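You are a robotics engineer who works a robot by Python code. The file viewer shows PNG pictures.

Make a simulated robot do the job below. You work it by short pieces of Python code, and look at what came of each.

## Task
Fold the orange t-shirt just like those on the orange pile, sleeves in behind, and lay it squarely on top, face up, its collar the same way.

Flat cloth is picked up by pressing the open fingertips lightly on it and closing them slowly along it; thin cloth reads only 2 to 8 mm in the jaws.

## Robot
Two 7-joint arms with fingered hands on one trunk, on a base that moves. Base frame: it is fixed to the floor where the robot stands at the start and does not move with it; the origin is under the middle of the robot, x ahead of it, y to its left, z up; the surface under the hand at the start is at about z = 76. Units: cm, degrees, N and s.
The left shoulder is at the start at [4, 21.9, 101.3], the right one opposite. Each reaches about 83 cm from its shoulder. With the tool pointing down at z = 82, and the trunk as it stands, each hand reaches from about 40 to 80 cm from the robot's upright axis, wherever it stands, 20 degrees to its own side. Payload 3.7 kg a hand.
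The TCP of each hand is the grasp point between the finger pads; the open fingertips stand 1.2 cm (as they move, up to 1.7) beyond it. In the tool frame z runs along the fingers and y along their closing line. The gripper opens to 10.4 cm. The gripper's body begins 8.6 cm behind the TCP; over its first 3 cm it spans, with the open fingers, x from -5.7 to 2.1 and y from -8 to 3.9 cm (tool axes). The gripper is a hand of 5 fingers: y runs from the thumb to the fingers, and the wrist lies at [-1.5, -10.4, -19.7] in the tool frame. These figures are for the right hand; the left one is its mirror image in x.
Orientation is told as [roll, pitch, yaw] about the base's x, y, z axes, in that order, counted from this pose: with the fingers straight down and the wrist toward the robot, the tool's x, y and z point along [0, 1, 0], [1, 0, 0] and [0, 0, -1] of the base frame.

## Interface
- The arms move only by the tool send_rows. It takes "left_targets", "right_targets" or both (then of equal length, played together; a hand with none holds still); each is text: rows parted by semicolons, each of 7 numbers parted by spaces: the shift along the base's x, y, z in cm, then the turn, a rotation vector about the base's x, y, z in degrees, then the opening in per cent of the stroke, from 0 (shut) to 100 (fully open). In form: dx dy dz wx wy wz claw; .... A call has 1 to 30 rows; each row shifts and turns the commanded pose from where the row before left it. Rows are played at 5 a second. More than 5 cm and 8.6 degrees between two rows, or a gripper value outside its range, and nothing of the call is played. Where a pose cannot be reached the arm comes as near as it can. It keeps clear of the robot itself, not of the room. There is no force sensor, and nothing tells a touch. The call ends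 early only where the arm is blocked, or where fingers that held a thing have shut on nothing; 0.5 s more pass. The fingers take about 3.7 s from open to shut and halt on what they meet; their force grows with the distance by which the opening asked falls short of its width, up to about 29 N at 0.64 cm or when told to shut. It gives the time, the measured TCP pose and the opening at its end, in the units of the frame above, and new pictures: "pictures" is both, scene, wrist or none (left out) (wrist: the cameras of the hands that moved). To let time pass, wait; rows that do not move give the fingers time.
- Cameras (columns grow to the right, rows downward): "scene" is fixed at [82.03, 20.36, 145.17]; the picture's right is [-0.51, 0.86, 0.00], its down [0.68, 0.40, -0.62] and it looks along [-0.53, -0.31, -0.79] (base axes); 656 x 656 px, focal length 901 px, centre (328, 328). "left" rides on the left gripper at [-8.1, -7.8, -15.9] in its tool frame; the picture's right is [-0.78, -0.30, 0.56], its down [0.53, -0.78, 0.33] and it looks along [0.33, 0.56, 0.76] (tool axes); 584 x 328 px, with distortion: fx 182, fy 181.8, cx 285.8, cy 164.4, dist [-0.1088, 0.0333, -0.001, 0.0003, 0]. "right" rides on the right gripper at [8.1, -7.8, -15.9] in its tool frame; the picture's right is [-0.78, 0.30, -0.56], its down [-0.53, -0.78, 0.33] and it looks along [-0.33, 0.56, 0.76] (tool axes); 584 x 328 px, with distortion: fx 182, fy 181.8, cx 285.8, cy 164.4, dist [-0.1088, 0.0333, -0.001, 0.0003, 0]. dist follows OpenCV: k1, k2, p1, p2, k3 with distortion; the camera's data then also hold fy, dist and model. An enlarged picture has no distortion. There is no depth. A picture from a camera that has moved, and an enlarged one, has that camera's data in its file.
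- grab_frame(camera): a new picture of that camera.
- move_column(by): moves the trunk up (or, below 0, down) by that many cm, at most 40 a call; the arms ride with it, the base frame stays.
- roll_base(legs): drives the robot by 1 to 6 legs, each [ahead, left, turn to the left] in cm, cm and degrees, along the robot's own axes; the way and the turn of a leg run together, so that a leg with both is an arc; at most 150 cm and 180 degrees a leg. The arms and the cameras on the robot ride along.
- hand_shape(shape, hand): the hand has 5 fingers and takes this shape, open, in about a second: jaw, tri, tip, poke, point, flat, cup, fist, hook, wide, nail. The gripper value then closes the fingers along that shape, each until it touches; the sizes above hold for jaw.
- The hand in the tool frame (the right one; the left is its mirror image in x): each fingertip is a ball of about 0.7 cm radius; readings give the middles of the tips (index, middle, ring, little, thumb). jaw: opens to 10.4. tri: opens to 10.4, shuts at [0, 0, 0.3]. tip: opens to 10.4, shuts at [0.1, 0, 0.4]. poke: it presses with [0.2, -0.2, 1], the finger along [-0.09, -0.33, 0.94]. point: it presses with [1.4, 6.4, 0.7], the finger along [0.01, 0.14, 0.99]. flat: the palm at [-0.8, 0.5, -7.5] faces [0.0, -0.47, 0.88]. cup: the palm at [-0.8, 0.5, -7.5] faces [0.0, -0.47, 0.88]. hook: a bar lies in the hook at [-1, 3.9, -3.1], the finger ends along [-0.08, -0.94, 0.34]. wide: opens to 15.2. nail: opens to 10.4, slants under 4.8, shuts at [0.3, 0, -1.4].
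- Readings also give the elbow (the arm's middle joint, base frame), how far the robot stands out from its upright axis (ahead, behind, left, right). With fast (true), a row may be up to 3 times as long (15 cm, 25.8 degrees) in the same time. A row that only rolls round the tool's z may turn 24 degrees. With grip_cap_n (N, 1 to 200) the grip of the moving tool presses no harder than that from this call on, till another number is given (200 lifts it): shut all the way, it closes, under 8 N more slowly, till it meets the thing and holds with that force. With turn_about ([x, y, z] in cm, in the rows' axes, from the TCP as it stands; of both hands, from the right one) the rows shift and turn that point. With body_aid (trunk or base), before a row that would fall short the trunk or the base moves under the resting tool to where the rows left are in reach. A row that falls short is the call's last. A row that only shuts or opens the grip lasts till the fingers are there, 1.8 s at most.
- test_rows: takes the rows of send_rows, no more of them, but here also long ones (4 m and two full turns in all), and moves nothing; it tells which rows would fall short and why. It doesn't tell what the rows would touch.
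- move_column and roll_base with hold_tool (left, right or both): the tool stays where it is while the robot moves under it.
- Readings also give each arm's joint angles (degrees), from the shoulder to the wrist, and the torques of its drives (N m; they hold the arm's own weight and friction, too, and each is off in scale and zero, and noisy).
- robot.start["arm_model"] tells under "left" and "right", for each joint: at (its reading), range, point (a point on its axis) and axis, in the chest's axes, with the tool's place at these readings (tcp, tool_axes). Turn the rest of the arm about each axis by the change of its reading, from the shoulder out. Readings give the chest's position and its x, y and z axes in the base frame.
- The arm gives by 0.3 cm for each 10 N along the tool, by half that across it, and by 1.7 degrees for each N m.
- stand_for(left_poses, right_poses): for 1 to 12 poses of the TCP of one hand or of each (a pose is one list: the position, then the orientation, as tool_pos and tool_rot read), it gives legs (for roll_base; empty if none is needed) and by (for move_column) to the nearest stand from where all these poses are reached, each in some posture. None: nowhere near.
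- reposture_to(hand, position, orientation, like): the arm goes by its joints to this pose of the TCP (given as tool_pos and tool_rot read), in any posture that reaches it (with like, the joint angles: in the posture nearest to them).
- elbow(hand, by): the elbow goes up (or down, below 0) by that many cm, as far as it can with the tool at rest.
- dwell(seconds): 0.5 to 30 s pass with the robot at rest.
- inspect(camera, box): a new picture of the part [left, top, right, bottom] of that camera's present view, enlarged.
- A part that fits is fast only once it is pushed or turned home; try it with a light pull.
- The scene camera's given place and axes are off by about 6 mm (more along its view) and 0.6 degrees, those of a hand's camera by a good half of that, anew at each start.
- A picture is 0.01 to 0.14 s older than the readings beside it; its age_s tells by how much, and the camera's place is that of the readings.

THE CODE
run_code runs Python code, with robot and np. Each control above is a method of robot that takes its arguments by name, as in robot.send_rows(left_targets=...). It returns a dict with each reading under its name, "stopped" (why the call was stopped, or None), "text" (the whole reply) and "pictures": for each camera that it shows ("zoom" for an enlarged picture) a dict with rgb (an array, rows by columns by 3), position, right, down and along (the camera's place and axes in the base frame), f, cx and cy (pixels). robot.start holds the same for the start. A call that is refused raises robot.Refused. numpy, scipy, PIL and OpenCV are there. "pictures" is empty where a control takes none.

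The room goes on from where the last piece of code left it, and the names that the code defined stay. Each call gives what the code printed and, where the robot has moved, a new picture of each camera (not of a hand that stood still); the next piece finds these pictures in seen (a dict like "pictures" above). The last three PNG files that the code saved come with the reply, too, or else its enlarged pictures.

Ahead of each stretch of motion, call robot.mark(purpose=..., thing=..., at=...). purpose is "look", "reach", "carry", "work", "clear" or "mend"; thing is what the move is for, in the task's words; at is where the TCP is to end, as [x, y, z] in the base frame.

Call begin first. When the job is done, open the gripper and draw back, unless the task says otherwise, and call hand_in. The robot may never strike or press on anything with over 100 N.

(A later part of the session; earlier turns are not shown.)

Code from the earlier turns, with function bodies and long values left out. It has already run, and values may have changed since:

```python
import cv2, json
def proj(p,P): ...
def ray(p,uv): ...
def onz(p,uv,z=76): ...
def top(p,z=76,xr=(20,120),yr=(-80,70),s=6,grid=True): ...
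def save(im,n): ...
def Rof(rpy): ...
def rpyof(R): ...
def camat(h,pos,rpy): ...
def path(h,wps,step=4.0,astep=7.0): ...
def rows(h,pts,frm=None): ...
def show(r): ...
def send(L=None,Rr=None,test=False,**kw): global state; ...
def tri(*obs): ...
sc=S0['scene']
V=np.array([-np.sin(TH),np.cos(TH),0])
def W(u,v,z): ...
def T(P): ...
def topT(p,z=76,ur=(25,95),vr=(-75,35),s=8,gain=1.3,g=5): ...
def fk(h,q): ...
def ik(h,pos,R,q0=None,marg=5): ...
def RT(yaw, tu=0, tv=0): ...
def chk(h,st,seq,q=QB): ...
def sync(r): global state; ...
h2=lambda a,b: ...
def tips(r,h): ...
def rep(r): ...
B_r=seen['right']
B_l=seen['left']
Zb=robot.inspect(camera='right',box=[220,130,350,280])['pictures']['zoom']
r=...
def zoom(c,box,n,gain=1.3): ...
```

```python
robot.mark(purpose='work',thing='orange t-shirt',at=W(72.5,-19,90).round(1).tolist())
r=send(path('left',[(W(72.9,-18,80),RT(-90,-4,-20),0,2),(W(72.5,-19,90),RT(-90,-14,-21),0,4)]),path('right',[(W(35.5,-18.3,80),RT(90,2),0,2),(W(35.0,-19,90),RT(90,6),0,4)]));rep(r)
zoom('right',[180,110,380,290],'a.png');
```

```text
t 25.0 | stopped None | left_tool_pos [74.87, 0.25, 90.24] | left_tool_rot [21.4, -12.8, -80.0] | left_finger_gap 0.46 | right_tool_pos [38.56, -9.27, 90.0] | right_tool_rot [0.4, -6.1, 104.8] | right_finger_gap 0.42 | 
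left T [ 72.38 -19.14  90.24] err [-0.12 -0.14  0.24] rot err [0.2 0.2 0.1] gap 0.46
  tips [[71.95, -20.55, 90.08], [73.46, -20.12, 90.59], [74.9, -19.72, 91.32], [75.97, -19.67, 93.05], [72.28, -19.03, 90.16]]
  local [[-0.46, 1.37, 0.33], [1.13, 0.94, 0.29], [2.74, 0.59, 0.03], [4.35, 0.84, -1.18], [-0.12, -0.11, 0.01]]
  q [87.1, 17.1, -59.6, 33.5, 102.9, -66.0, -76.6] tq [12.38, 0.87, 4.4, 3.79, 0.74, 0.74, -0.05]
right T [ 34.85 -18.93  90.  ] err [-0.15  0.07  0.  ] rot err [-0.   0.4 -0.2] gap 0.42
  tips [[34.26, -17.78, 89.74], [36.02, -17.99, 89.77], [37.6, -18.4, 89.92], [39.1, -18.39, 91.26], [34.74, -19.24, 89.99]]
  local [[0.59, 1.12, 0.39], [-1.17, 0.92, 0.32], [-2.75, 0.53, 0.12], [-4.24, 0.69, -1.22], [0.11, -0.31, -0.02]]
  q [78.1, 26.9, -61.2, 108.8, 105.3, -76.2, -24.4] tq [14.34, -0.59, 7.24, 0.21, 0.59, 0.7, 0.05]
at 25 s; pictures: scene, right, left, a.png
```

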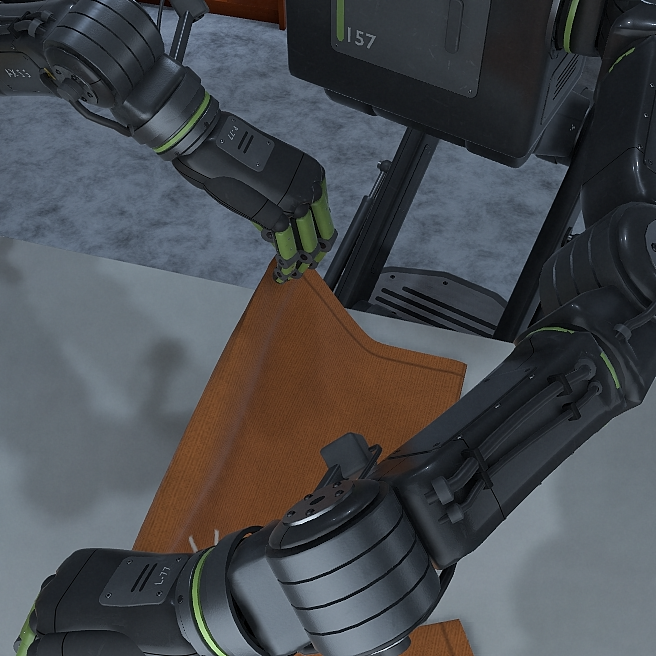

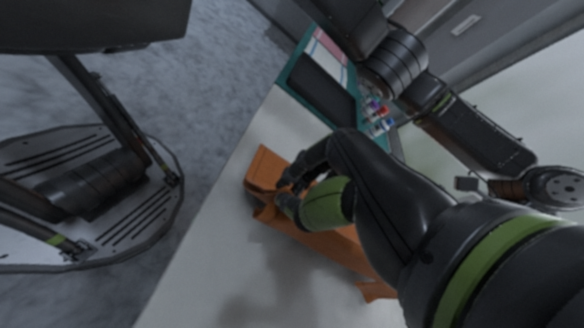

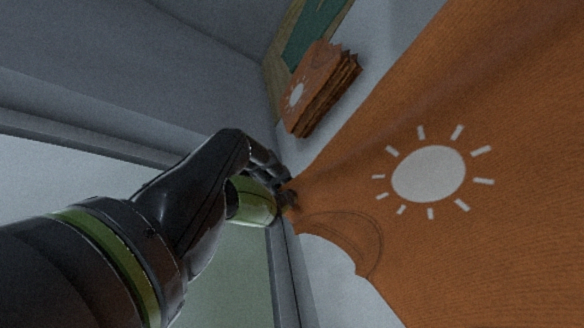

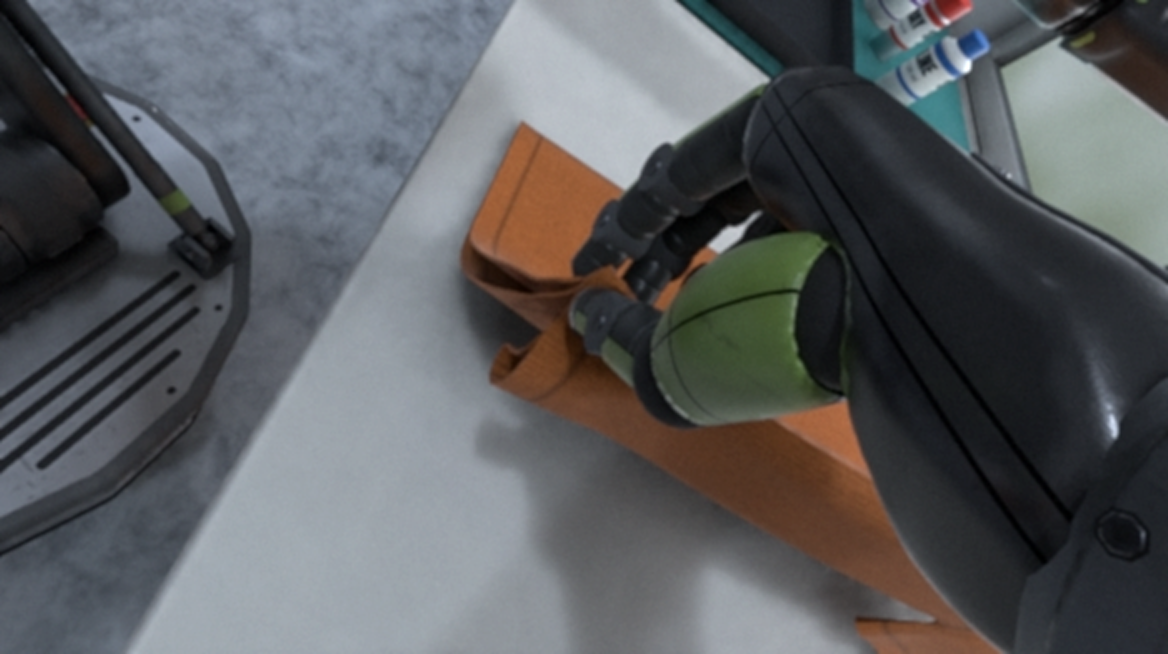

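```python
def both(wl,wr):
    return path('left',wl),path('right',wr)
Lup,Rup=both([(W(72,-21,101),RT(-90,-26,-23),0,4),(W(71.5,-24,111),RT(-90,-38,-25),0,4)],[(W(34.4,-21,101),RT(90,12),0,4),(W(33.9,-24,111),RT(90,18),0,4)])
wl=[(W(72,-21,101),RT(-90,-26,-23),0,4),(W(71.5,-24,111),RT(-90,-38,-25),0,4),(W(71.5,-18,106),RT(-90,-35,-25),0,3),(W(71.5,-7,96),RT(-90,-28,-24),0,5),(W(71.5,4,86),RT(-90,-20,-23),0,5),(W(71.5,12,78.6),RT(-90,-15,-22),0,4)]
wr=[(W(34.4,-21,101),RT(90,12),0,4),(W(33.9,-24,111),RT(90,18),0,4),(W(33.9,-18,106),RT(90,14),0,3),(W(33.9,-7,96),RT(90,8),0,5),(W(33.9,4,86),RT(90,3),0,5),(W(33.9,12,78.6),RT(90,0),0,4)]
send(*both(wl,wr),test=True);
```

```text
left hand would fall short: row 5, 6, 7, 8 (row 5: the arm is stretched; short by 0.4 cm and 0.0 degrees; another posture of the arm reaches the last pose; with body_aid the robot looks for a place from which the rows are in reach)
right hand would fall short: row 25 (row 25: joint 2 at its end (1 is at the shoulder); short by 0.6 cm and 0.0 degrees; no clear posture reaches the last pose from here; it does with the base 7.1 cm ahead and 7.1 to the left; it does with the tool turned by [8.0, 13.0, 0.0] degrees about the base axes; with body_aid the robot looks for a place from which the rows are in reach)
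left fingertips at the last pose, as now bent (base frame): [[65.8, 28.5, 78.5], [67.1, 29.2, 79.1], [68.3, 29.9, 79.9], [69.3, 30.3, 81.6], [65.7, 29.9, 78.7]]
right fingertips at the last pose, as now bent (base frame): [[28.6, 21.2, 78.2], [30.3, 21.5, 78.2], [32.1, 21.5, 78.6], [33.4, 22.0, 79.8], [29.5, 19.9, 78.6]]
at 26 s; pictures: scene
```

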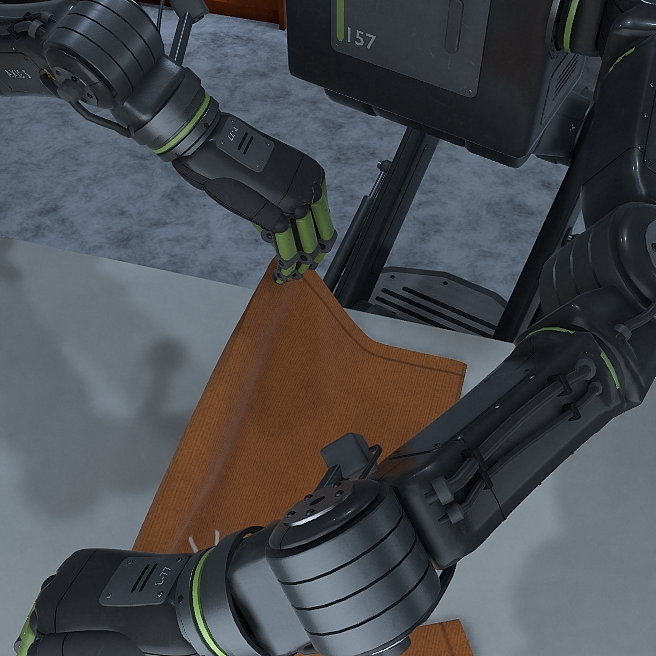

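```python
wl=[(W(71,-20.5,101),RT(-90,-27,-24),0,4),(W(69.8,-23,111),RT(-90,-40,-27),0,4),(W(70,-17.5,106),RT(-90,-36,-26),0,3),(W(70.3,-7,96),RT(-90,-28,-24),0,5),(W(70.6,3.5,86),RT(-90,-20,-23),0,5),(W(70.8,10.5,78.6),RT(-90,-12,-22),0,4)]
wr=[(W(33.4,-20.5,101),RT(90,12),0,4),(W(32.2,-23,111),RT(90,18),0,4),(W(32.4,-17.5,106),RT(90,14),0,3),(W(32.7,-7,96),RT(90,8),0,5),(W(33,3.5,86),RT(90,3),0,5),(W(33.2,10.5,78.6),RT(90,0),0,4)]
r=robot.test_rows(left_targets=rows('left',path('left',wl)),right_targets=rows('right',path('right',wr)));print(r['text'])
```

```text
every row is in reach
left fingertips at the last pose, as now bent (base frame): [[65.5, 26.9, 78.5], [66.7, 27.6, 79.1], [68.0, 28.3, 79.9], [69.0, 28.7, 81.6], [65.4, 28.3, 78.7]]
right fingertips at the last pose, as now bent (base frame): [[28.3, 19.5, 78.2], [30.0, 19.9, 78.2], [31.7, 19.8, 78.6], [33.0, 20.4, 79.8], [29.1, 18.3, 78.6]]
at 26 s; pictures: scene
```

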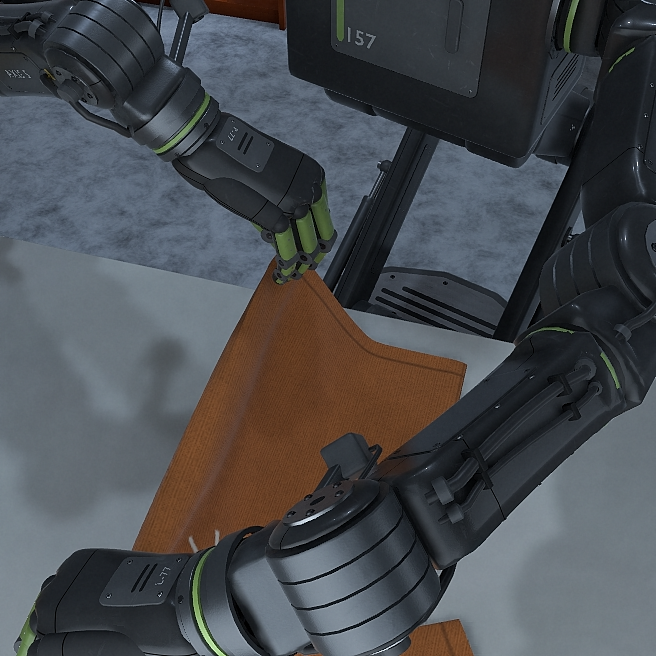

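```python
robot.mark(purpose='work',thing='orange t-shirt',at=W(69.8,-23,111).round(1).tolist())
r=send(*both(wl[:2],wr[:2]));rep(r)
zoom('right',[180,110,380,290],'a.png');zoom('left',[260,120,500,328],'b.png');
```

```text
t 27.9 | stopped None | left_tool_pos [73.35, -4.28, 111.15] | left_tool_rot [33.6, -34.9, -95.7] | left_finger_gap 0.44 | right_tool_pos [36.9, -13.87, 111.0] | right_tool_rot [0.2, -18.0, 105.0] | right_finger_gap 0.4 | 
left T [ 69.74 -23.12 111.15] err [-0.06 -0.12  0.15] rot err [0.  0.  0.1] gap 0.44
  tips [[69.05, -24.38, 111.5], [70.58, -24.02, 112.0], [72.08, -23.48, 112.65], [72.96, -23.0, 114.41], [69.57, -23.05, 111.04]]
  local [[-0.46, 1.37, 0.33], [1.13, 0.94, 0.29], [2.76, 0.46, 0.02], [4.35, 0.84, -1.18], [-0.21, -0.07, -0.03]]
  q [104.3, 7.8, -45.1, 9.6, 116.8, -76.0, -92.4] tq [12.61, -0.15, 2.09, 4.71, 1.2, 0.51, -0.06]
right T [ 32.05 -22.95 111.  ] err [-0.15  0.05  0.  ] rot err [-0.   0.2  0.1] gap 0.4
  tips [[31.46, -21.76, 110.98], [33.22, -21.97, 110.98], [34.82, -22.48, 111.16], [36.28, -22.79, 112.33], [31.94, -23.25, 110.92]]
  local [[0.59, 1.12, 0.39], [-1.17, 0.92, 0.32], [-2.77, 0.49, -0.02], [-4.22, 0.56, -1.23], [0.11, -0.31, -0.02]]
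  q [95.0, 28.7, -44.5, 96.6, 127.3, -85.7, -19.8] tq [13.53, 0.45, 5.61, -1.07, 0.44, 1.02, 0.11]
at 29 s; pictures: scene, right, left, a.png, b.png
```

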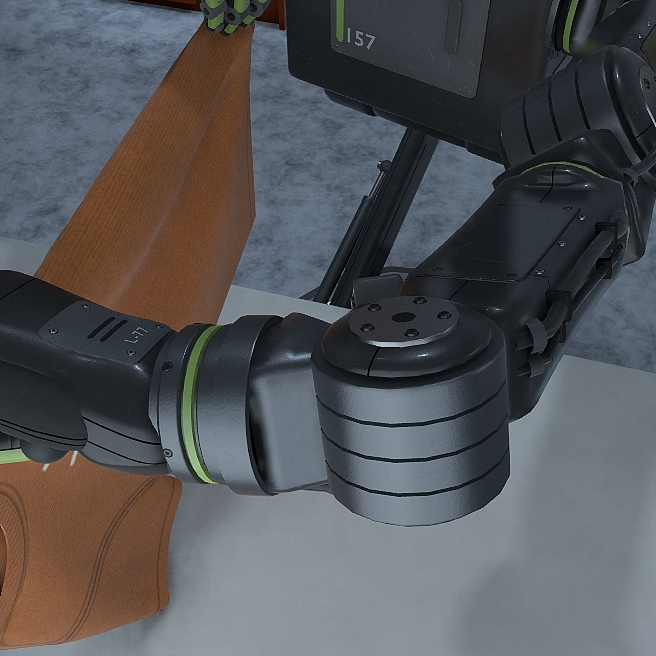

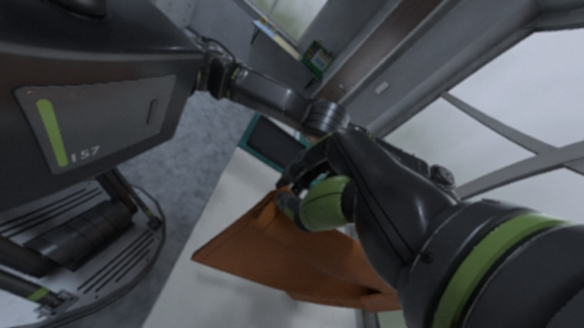

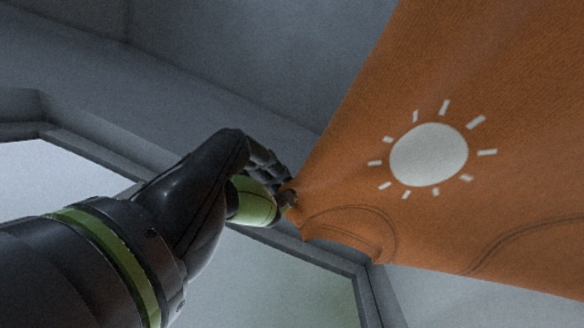

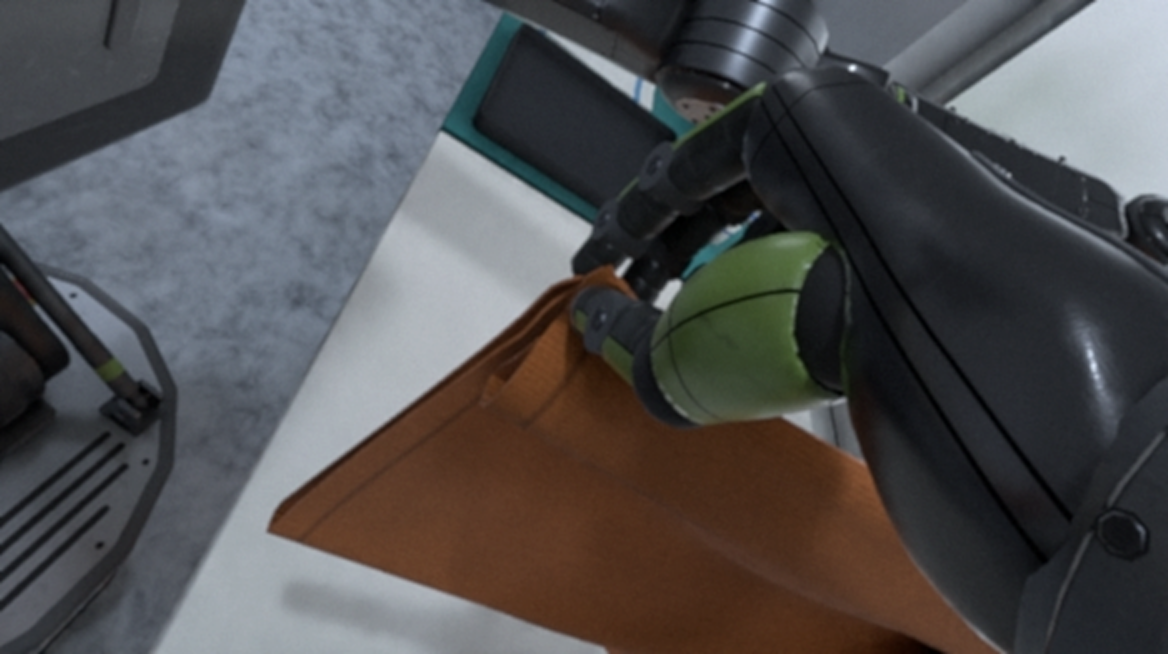

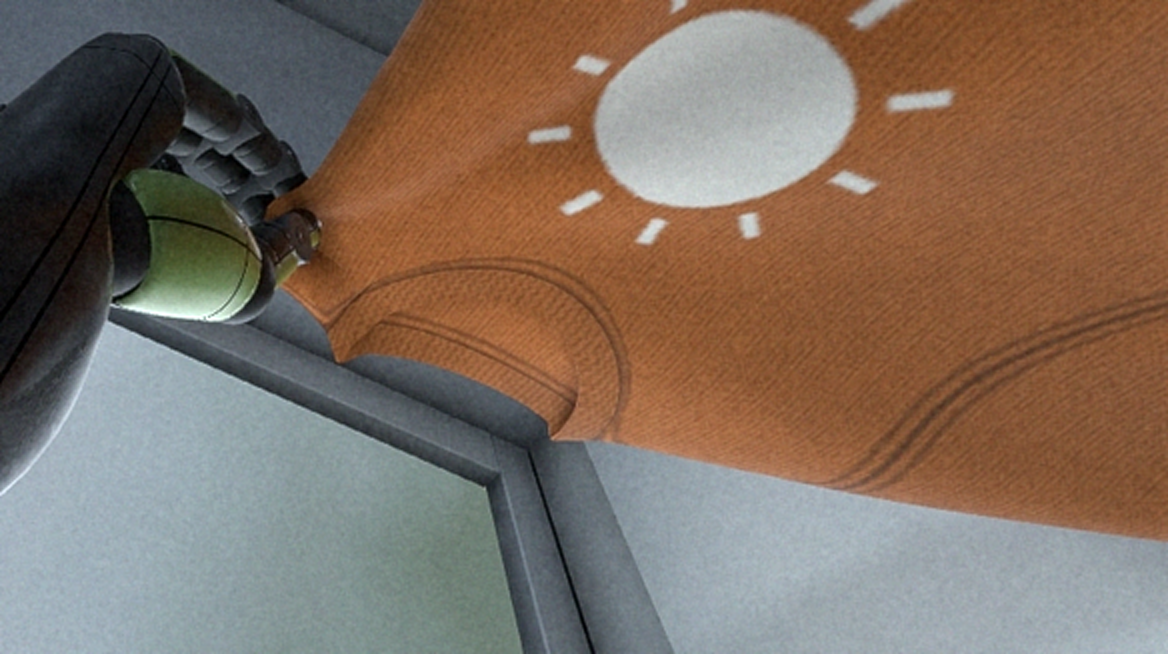

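```python
def onv(p,uv,v):
    o,d=ray(p,uv);return T(o+d*(v-o@V)/(d@V))
print([onv(sc,(168,608),v).round(1) for v in (-20,-22,-23,-24,-26)])
zoom('scene',[0,440,216,656],'a.png');
```

```text
[array([ 63.1, -20. ,  78.7]), array([ 60.8, -22. ,  71.5]), array([ 59.7, -23. ,  67.8]), array([ 58.5, -24. ,  64.2]), array([ 56.2, -26. ,  57. ])]
at 29 s; pictures: a.png
```

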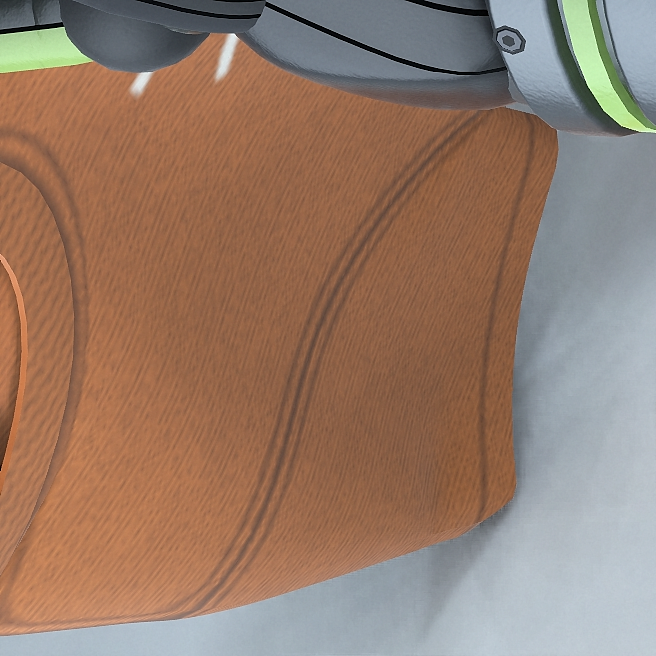

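```python
wl=[(W(69.6,-23,113.3),RT(-90,-49,-29),0,2),(None,None,0,2),(W(70,-16.5,108),RT(-90,-38,-26),0,4),(W(70.3,-5,97),RT(-90,-28,-24),0,5),(W(70.6,5.5,86.5),RT(-90,-20,-23),0,5),(W(70.8,13,79),RT(-90,-12,-22),0,4)]
wr=[(W(32.1,-23,113.2),RT(90,20),0,2),(None,None,0,2),(W(32.4,-16.5,108),RT(90,16),0,4),(W(32.7,-5,97),RT(90,11),0,5),(W(33,5.5,86.5),RT(90,9),0,5),(W(33.2,13,79),RT(90,8),0,4)]
r=robot.test_rows(left_targets=rows('left',path('left',wl)),right_targets=rows('right',path('right',wr)));print(r['text'])
```

```text
left hand would fall short: row 1, 2 (row 1: the arm is stretched; short by 0.7 cm and 2.0 degrees; another posture of the arm reaches the last pose; with body_aid the robot looks for a place from which the rows are in reach)
left fingertips at the last pose, as now bent (base frame): [[64.9, 29.3, 78.9], [66.1, 30.1, 79.5], [67.4, 30.9, 80.3], [68.4, 31.1, 82.0], [64.8, 30.7, 79.1]]
right fingertips at the last pose, as now bent (base frame): [[27.6, 22.0, 78.7], [29.3, 22.4, 78.7], [31.1, 22.3, 79.0], [32.5, 22.6, 80.2], [28.5, 20.8, 78.9]]
at 29 s; pictures: scene
```

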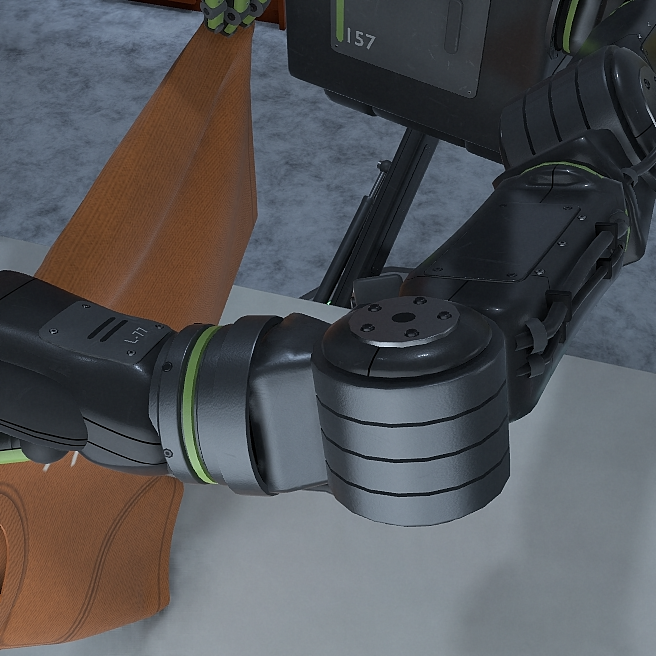

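```python
robot.mark(purpose='work',thing='orange t-shirt',at=W(69.8,-23,113.5).round(1).tolist())
r=robot.move_column(by=2.5);sync(r);show(r)
wl=[(W(69.9,-21,112),RT(-90,-39,-26.5),0,2),(W(70,-16.5,108),RT(-90,-36,-26),0,2),(W(70.3,-5,97),RT(-90,-28,-25),0,5),(W(70.6,5.5,86.5),RT(-90,-20,-24),0,5),(W(70.8,13,79),RT(-90,-12,-23),0,4)]
wr=[(W(32.3,-21,111.9),RT(90,17),0,2),(W(32.4,-16.5,108),RT(90,16),0,2),(W(32.7,-5,97),RT(90,11),0,5),(W(33,5.5,86.5),RT(90,9),0,5),(W(33.2,13,79),RT(90,8),0,4)]
r=robot.test_rows(left_targets=rows('left',path('left',wl)),right_targets=rows('right',path('right',wr)));print(r['text'])
zoom('scene',[0,440,216,656],'a.png');
```

```text
t 30.1 | stopped None | left_tool_pos [73.36, -4.34, 113.61] | left_tool_rot [33.5, -34.7, -95.7] | left_finger_gap 0.44 | right_tool_pos [36.95, -13.94, 113.42] | right_tool_rot [0.2, -18.0, 104.9] | right_finger_gap 0.4 | 
every row is in reach
left fingertips at the last pose, as now bent (base frame): [[64.9, 29.5, 78.7], [66.1, 30.3, 79.3], [67.3, 31.1, 80.1], [68.3, 31.3, 81.9], [64.8, 30.9, 78.9]]
right fingertips at the last pose, as now bent (base frame): [[27.8, 22.1, 78.8], [29.4, 22.4, 78.8], [31.2, 22.4, 79.1], [32.6, 22.7, 80.3], [28.6, 20.8, 79.0]]
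at 30 s; pictures: scene, right, left, a.png
```

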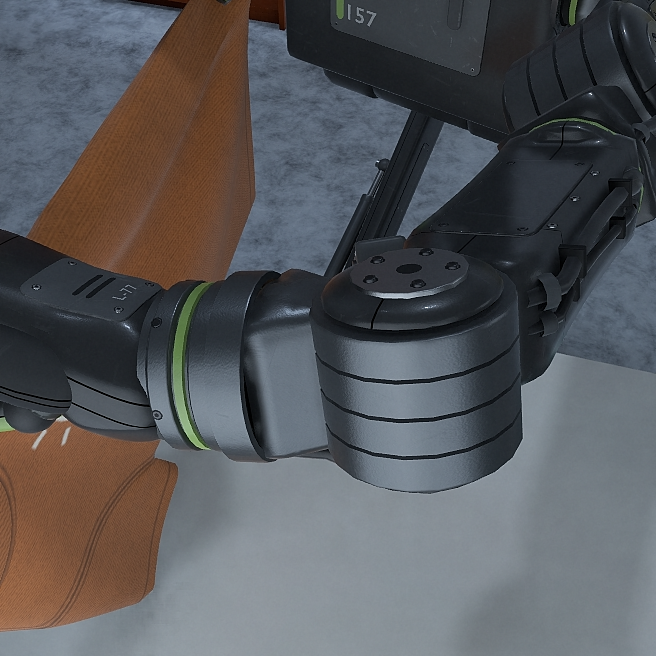

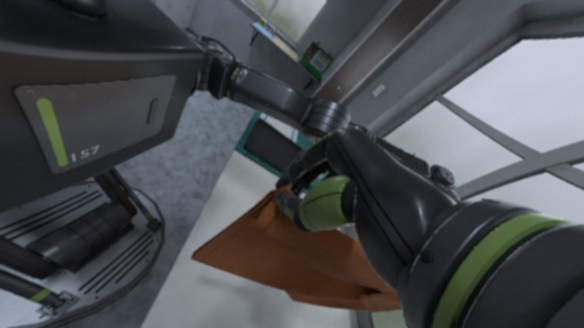

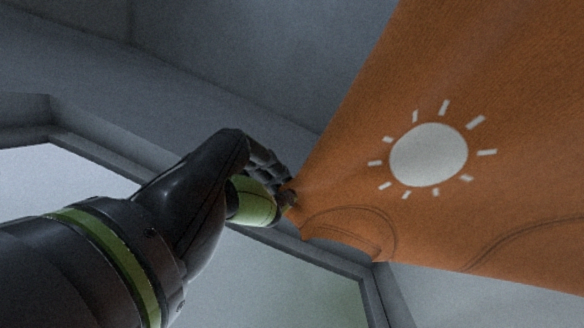

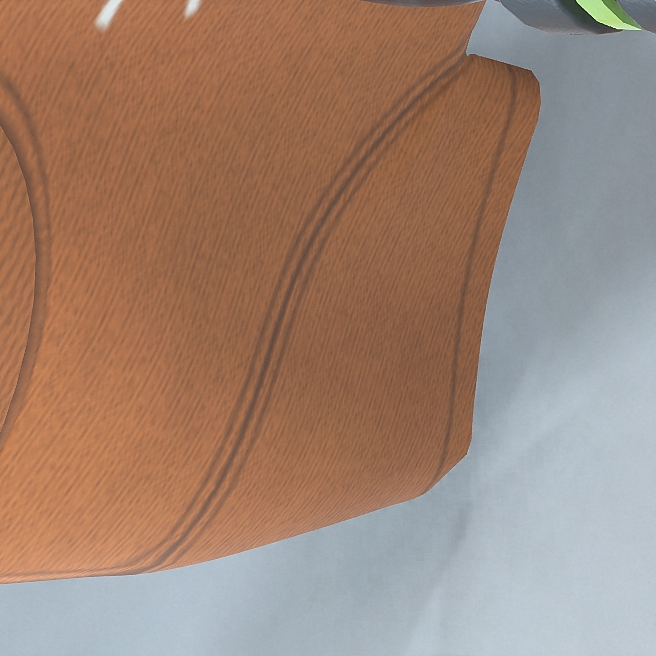

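```python
robot.mark(purpose='work',thing='orange t-shirt',at=W(70.8,13,79).round(1).tolist())
wl[0]=(W(69.9,-20.7,111.6),)+wl[0][1:];wr[0]=(W(32.3,-20.7,111.5),)+wr[0][1:]
wl[1]=(W(70,-15.5,108.3),RT(-90,-36,-26),0,3);wr[1]=(W(32.4,-15.5,108.3),RT(90,16),0,3)
wl[2]=(W(70.3,-4,97),)+wl[2][1:];wr[2]=(W(32.7,-4,97),)+wr[2][1:]
r=send(*both(wl[:3],wr[:3]));rep(r)
```

```text
t 33.5 | stopped None | left_tool_pos [68.76, 14.48, 97.02] | left_tool_rot [27.6, -25.7, -87.8] | left_finger_gap 0.44 | right_tool_pos [32.55, 4.75, 97.0] | right_tool_rot [-0.2, -10.8, 105.2] | right_finger_gap 0.4 | 
left T [70.16 -3.81 97.02] err [-0.14  0.19  0.02] rot err [-0.5  0.2 -0.2] gap 0.44
  tips [[69.59, -5.17, 97.16], [71.11, -4.77, 97.67], [72.59, -4.22, 98.36], [73.52, -3.99, 100.14], [70.1, -3.79, 96.88]]
  local [[-0.46, 1.37, 0.33], [1.13, 0.94, 0.29], [2.76, 0.46, 0.02], [4.35, 0.84, -1.18], [-0.12, -0.07, 0.08]]
  q [78.5, 39.9, -46.1, 49.0, 117.3, -75.7, -88.0] tq [11.2, 1.6, 5.54, 4.11, 1.13, 0.6, -0.04]
right T [32.67 -3.84 97.  ] err [-0.03  0.16  0.  ] rot err [-0.1 -0.2  0.2] gap 0.4
  tips [[32.08, -2.66, 96.82], [33.84, -2.87, 96.86], [35.44, -3.35, 97.12], [36.88, -3.5, 98.33], [32.56, -4.14, 96.96]]
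  local [[0.59, 1.12, 0.39], [-1.17, 0.92, 0.32], [-2.77, 0.49, -0.02], [-4.22, 0.56, -1.23], [0.11, -0.31, -0.02]]
  q [87.9, 6.9, -67.4, 104.1, 99.6, -64.6, -8.0] tq [13.52, 0.08, 7.34, -0.81, 0.34, 0.89, 0.06]
at 34 s; pictures: scene, right, left
```

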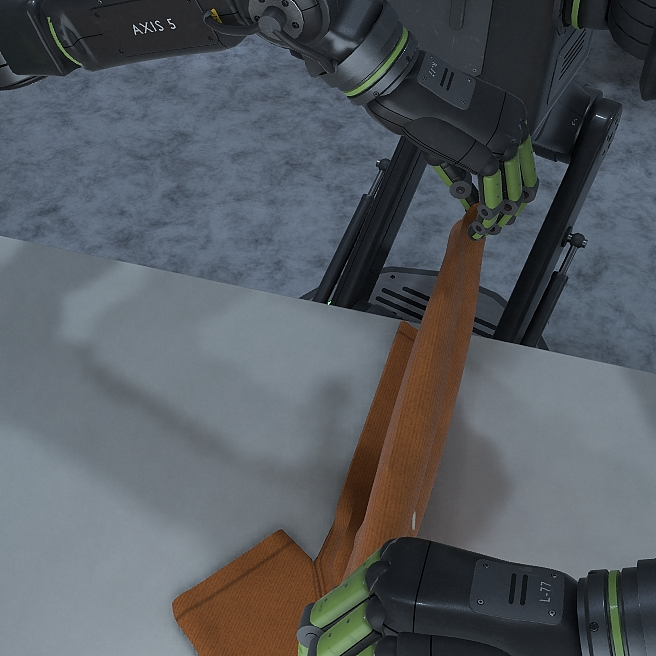

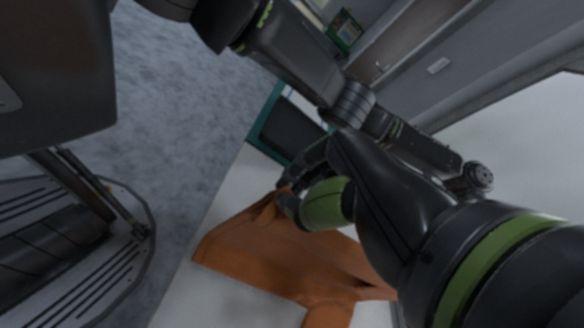

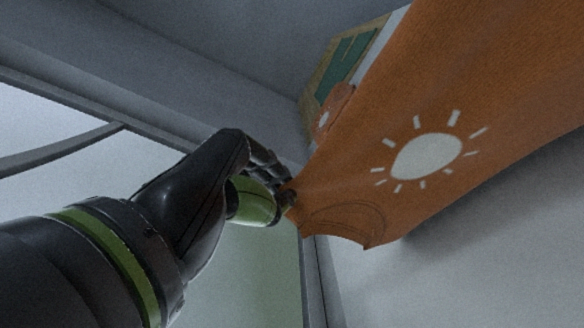

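```python
print([T(onz(sc,uv,76.7)).round(1).tolist() for uv in [(401,322),(360,440),(314,560),(280,530),(172,603)]])
save(topT(seen['scene'],z=76.7,ur=(22,75),vr=(-30,22),s=15),'a.png')
zoom('right',[180,160,400,328],'b.png');
```

```text
[[29.9, -9.3, 76.7], [43.9, -9.9, 76.7], [55.7, -10.7, 76.7], [53.9, -14.1, 76.7], [62.1, -20.4, 76.7]]
at 35 s; pictures: a.png, b.png
```

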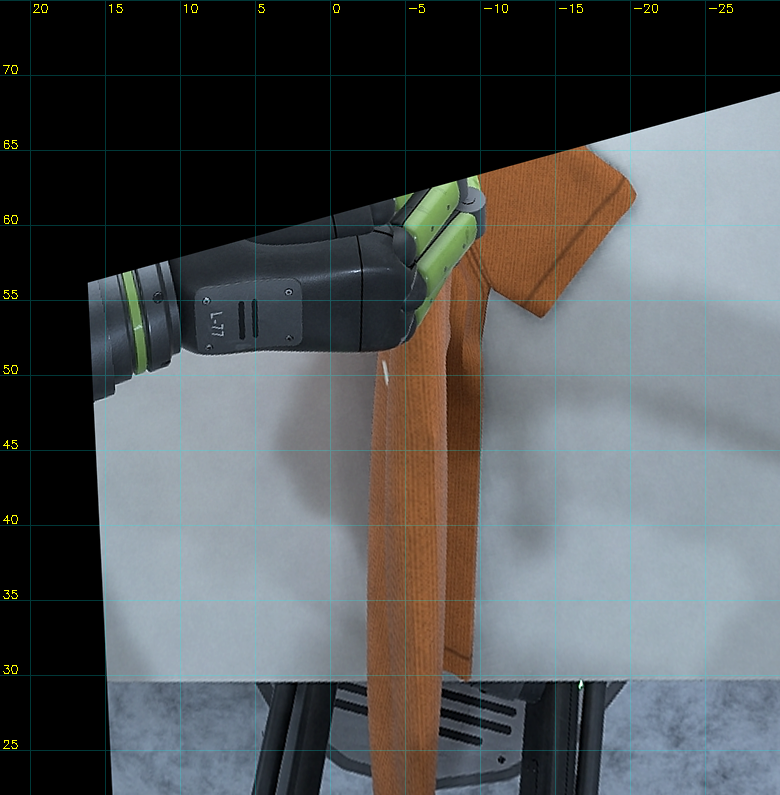

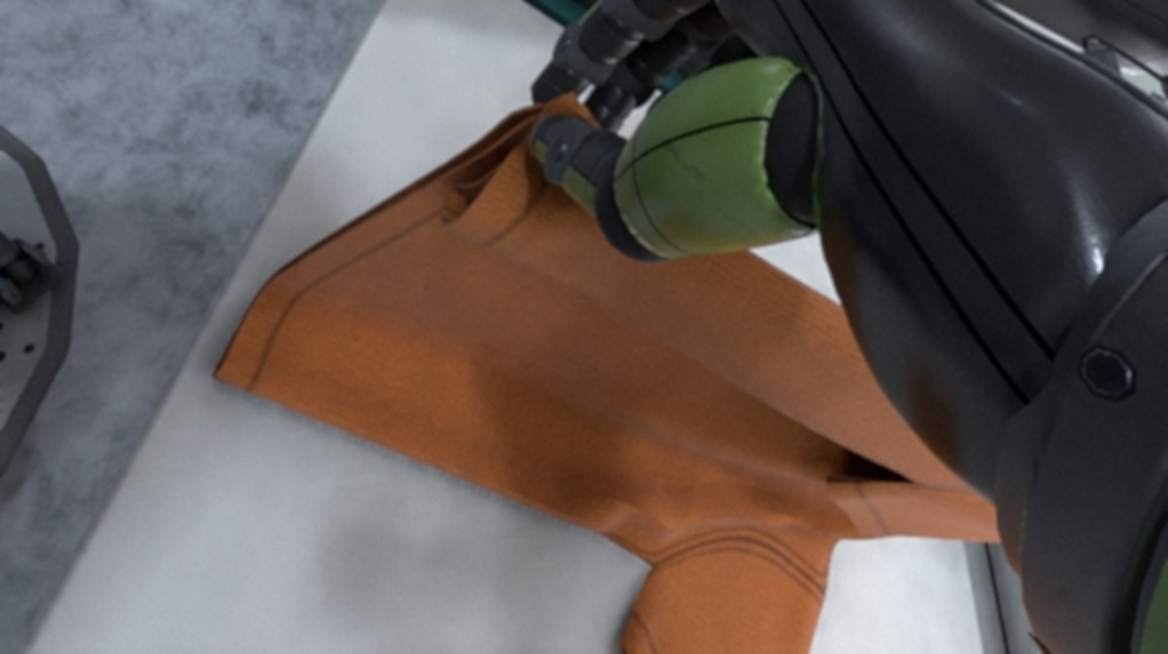

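```python
wl=[(W(70.5,6.8,86.5),RT(-90,-20,-24),0,5),(W(70.6,13,81),RT(-90,-16,-23),0,3),(W(70.6,15,78.5),RT(-90,-14,-23),0,2)]
wr=[(W(32.9,6.8,86.5),RT(90,10),0,5),(W(33,13,81),RT(90,11),0,3),(W(33,15,78.4),RT(90,12),0,2)]
t=robot.test_rows(left_targets=rows('left',path('left',wl)),right_targets=rows('right',path('right',wr)));print(t['text'])
if 'every row' in t['text']:
    robot.mark(purpose='work',thing='orange t-shirt',at=W(70.6,15,78.5).round(1).tolist())
    r=send(*both(wl,wr));rep(r)
```

```text
every row is in reach
left fingertips at the last pose, as now bent (base frame): [[64.2, 31.4, 78.3], [65.4, 32.2, 78.9], [66.6, 33.0, 79.7], [67.6, 33.3, 81.5], [64.1, 32.9, 78.5]]
right fingertips at the last pose, as now bent (base frame): [[27.1, 24.0, 78.3], [28.7, 24.4, 78.3], [30.5, 24.2, 78.5], [31.9, 24.5, 79.7], [27.9, 22.7, 78.4]]
t 37.6 | stopped None | left_tool_pos [64.18, 32.87, 78.56] | left_tool_rot [23.6, -13.0, -80.5] | left_finger_gap 0.42 | right_tool_pos [27.88, 23.1, 78.43] | right_tool_rot [-0.1, -11.6, 105.2] | right_finger_gap 0.4 | 
left T [70.5  15.14 78.56] err [-0.1   0.14  0.06] rot err [-0.1  0.   0.1] gap 0.42
  tips [[70.06, 13.74, 78.26], [71.56, 14.16, 78.95], [73.01, 14.69, 79.72], [73.92, 14.85, 81.5], [70.37, 15.17, 78.44]]
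  local [[-0.52, 1.33, 0.44], [1.13, 0.94, 0.29], [2.76, 0.46, 0.02], [4.29, 0.62, -1.26], [-0.17, -0.05, 0.05]]
  q [69.7, 45.1, -48.1, 24.4, 114.2, -82.8, -116.5] tq [9.72, 3.54, 3.71, 3.63, 1.07, 0.04, -0.05]
right T [32.91 15.1  78.43] err [-0.09  0.1   0.03] rot err [-0.4 -0.2  0.2] gap 0.4
  tips [[32.32, 16.27, 78.27], [34.08, 16.07, 78.3], [35.68, 15.58, 78.55], [37.13, 15.41, 79.75], [32.8, 14.79, 78.39]]
  local [[0.59, 1.12, 0.39], [-1.17, 0.92, 0.32], [-2.77, 0.49, -0.02], [-4.22, 0.56, -1.23], [0.11, -0.31, -0.02]]
  q [75.8, -22.3, -92.8, 74.9, 85.1, -40.9, -11.6] tq [11.52, -1.91, 7.16, 1.65, 0.3, 0.93, 0.03]
at 38 s; pictures: scene, right, left
```

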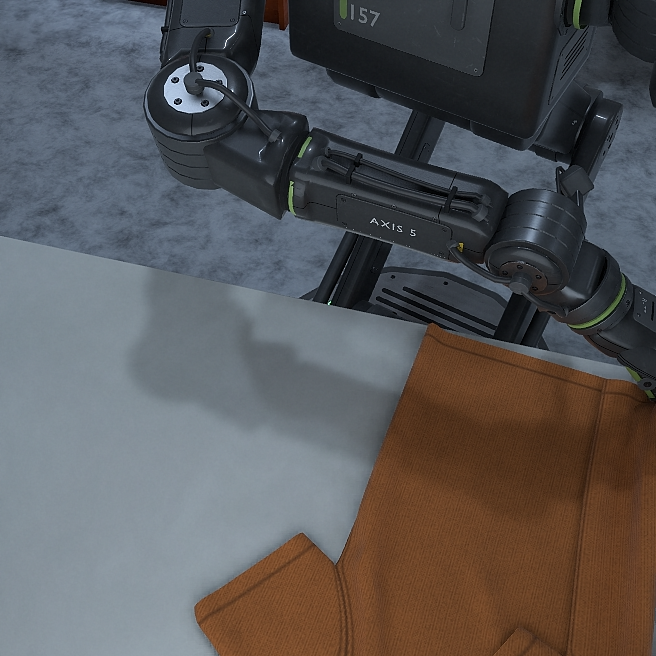

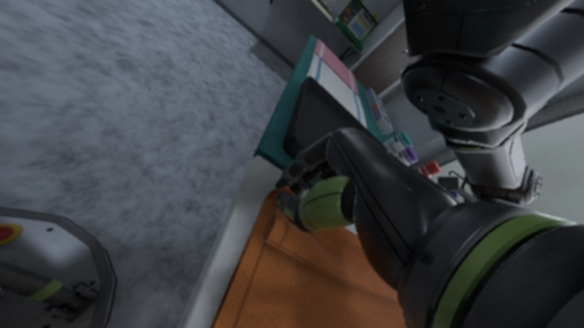

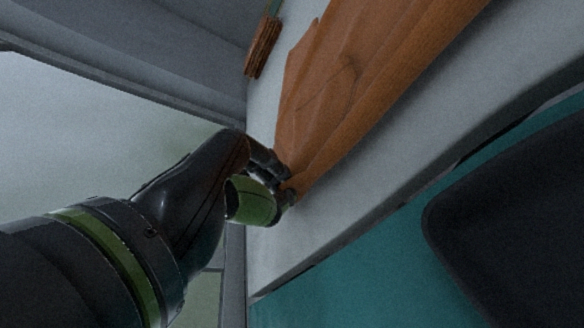

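```python
robot.mark(purpose='clear',thing='orange t-shirt',at=W(66,3,92).round(1).tolist())
wl=[(W(70.6,15.6,78.9),None,30,5),(W(70.6,16,83),None,45,3),(W(66,2,93),RT(-90,-8,-15),50,5)]
wr=[(W(33,15.1,78.9),None,30,5),(W(33,15.1,83),None,45,3),(W(33,-3,91),RT(90,0),50,5)]
r=send(*both(wl,wr));rep(r)
save(topT(seen['scene'],z=76.9,ur=(22,80),vr=(-30,25),s=14),'a.png')
save(topT(seen['left'],z=76.9,ur=(22,80),vr=(-30,25),s=14),'b.png')
save(topT(seen['right'],z=76.9,ur=(22,80),vr=(-30,25),s=14),'c.png')
```

```text
t 41.5 | stopped None | left_tool_pos [63.11, 19.02, 93.03] | left_tool_rot [15.2, -8.0, -77.0] | left_finger_gap 5.08 | right_tool_pos [32.62, 5.5, 91.04] | right_tool_rot [-0.1, -0.1, 105.1] | right_finger_gap 5.09 | 
left T [65.88  2.04 93.03] err [-0.12  0.04  0.03] rot err [-0.3 -0.1  0.1] gap 5.08
  tips [[65.23, -1.16, 92.9], [66.9, -1.27, 93.47], [68.53, -1.23, 94.24], [69.65, -1.18, 95.75], [66.26, 5.34, 92.31]]
  local [[-0.67, 3.17, 0.42], [1.09, 3.3, 0.32], [2.86, 3.31, -0.01], [4.34, 3.43, -1.17], [0.19, -3.38, 0.31]]
  q [79.8, 49.5, -54.9, 64.4, 106.6, -79.4, -68.4] tq [9.51, 1.36, 6.64, 2.28, 0.77, 0.58, -0.12]
right T [32.93 -3.13 91.04] err [-0.07 -0.13  0.04] rot err [ 0.1 -0.1  0.1] gap 5.09
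  tips [[32.29, 0.13, 90.65], [34.0, 0.22, 90.69], [35.77, 0.12, 91.08], [37.21, 0.39, 92.22], [32.88, -6.55, 90.69]]
  local [[0.64, 3.26, 0.39], [-1.07, 3.35, 0.36], [-2.84, 3.25, -0.03], [-4.29, 3.51, -1.17], [0.06, -3.42, 0.34]]
  q [96.8, 3.4, -83.5, 100.7, 102.8, -58.6, -8.2] tq [12.8, 1.23, 8.06, -1.3, 0.26, 0.71, 0.02]
at 42 s; pictures: scene, right, left, a.png, b.png, c.png
```

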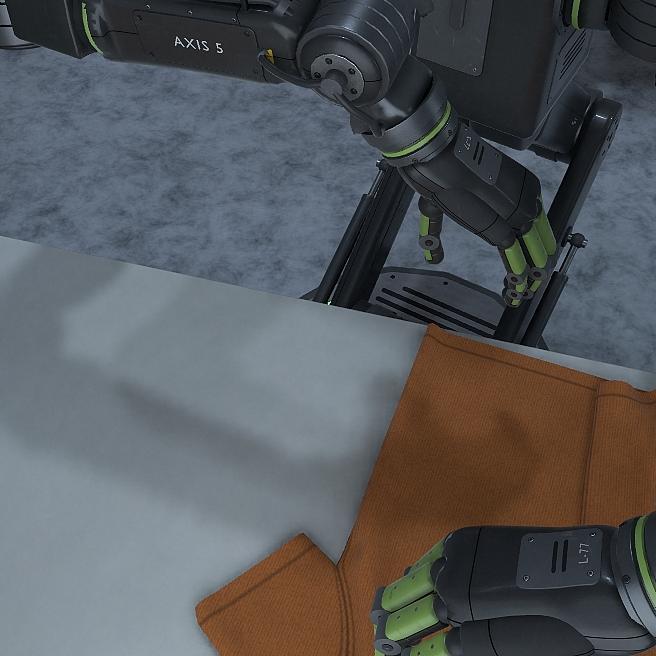

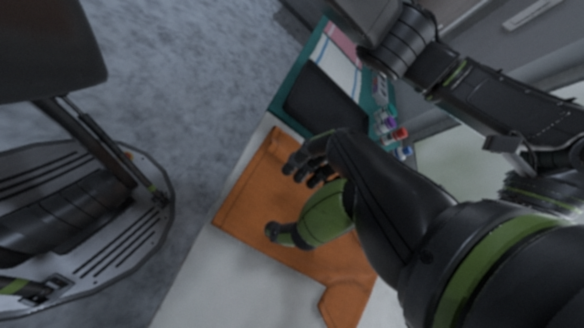

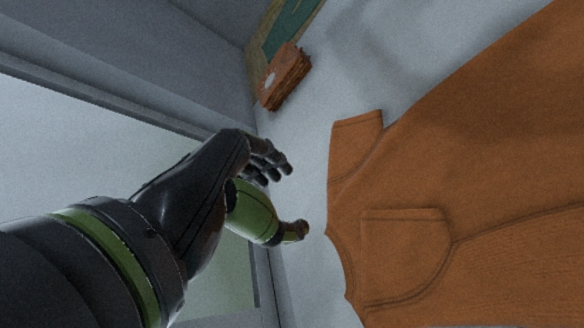

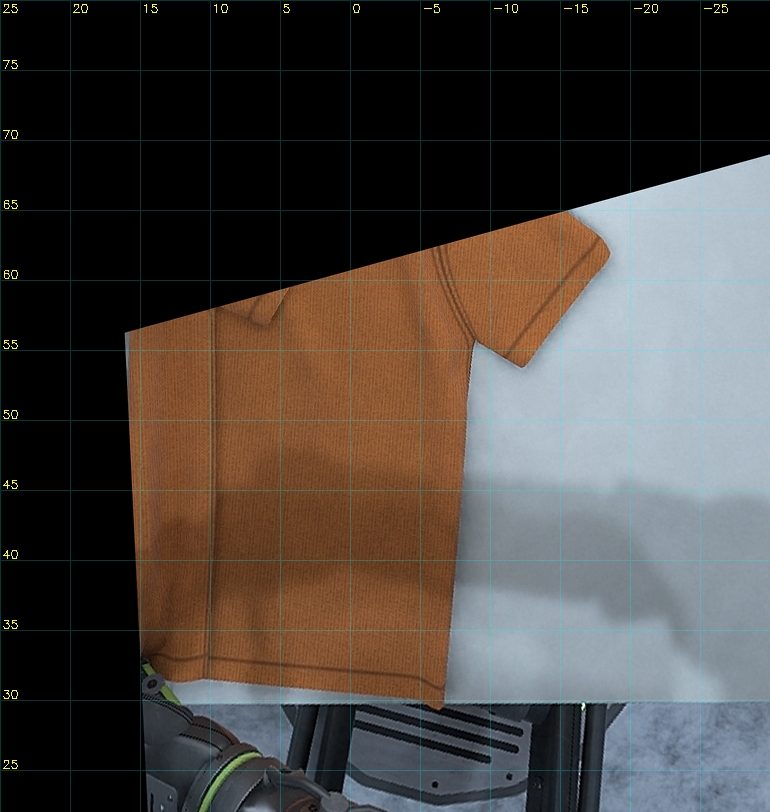

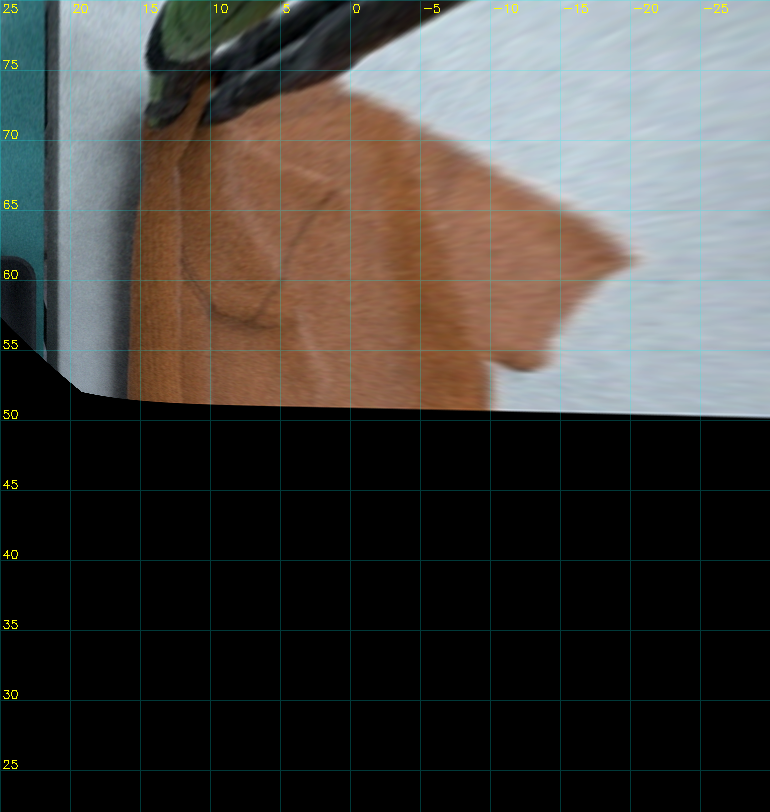

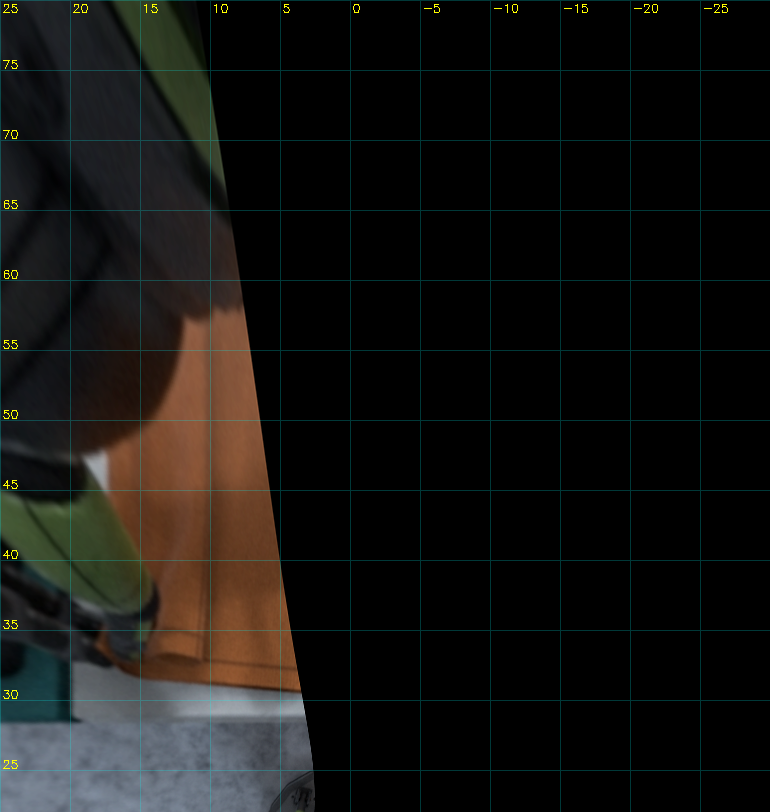

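```python
C=dict(seen)
save(topT(C['left'],z=77,ur=(22,80),vr=(-30,25),s=14),'b.png')
save(topT(C['right'],z=77,ur=(22,80),vr=(-30,25),s=14),'c.png')
zc=zoom('right',[200,110,330,260],'a.png');
```

```text
at 42 s; pictures: b.png, c.png, a.png
```

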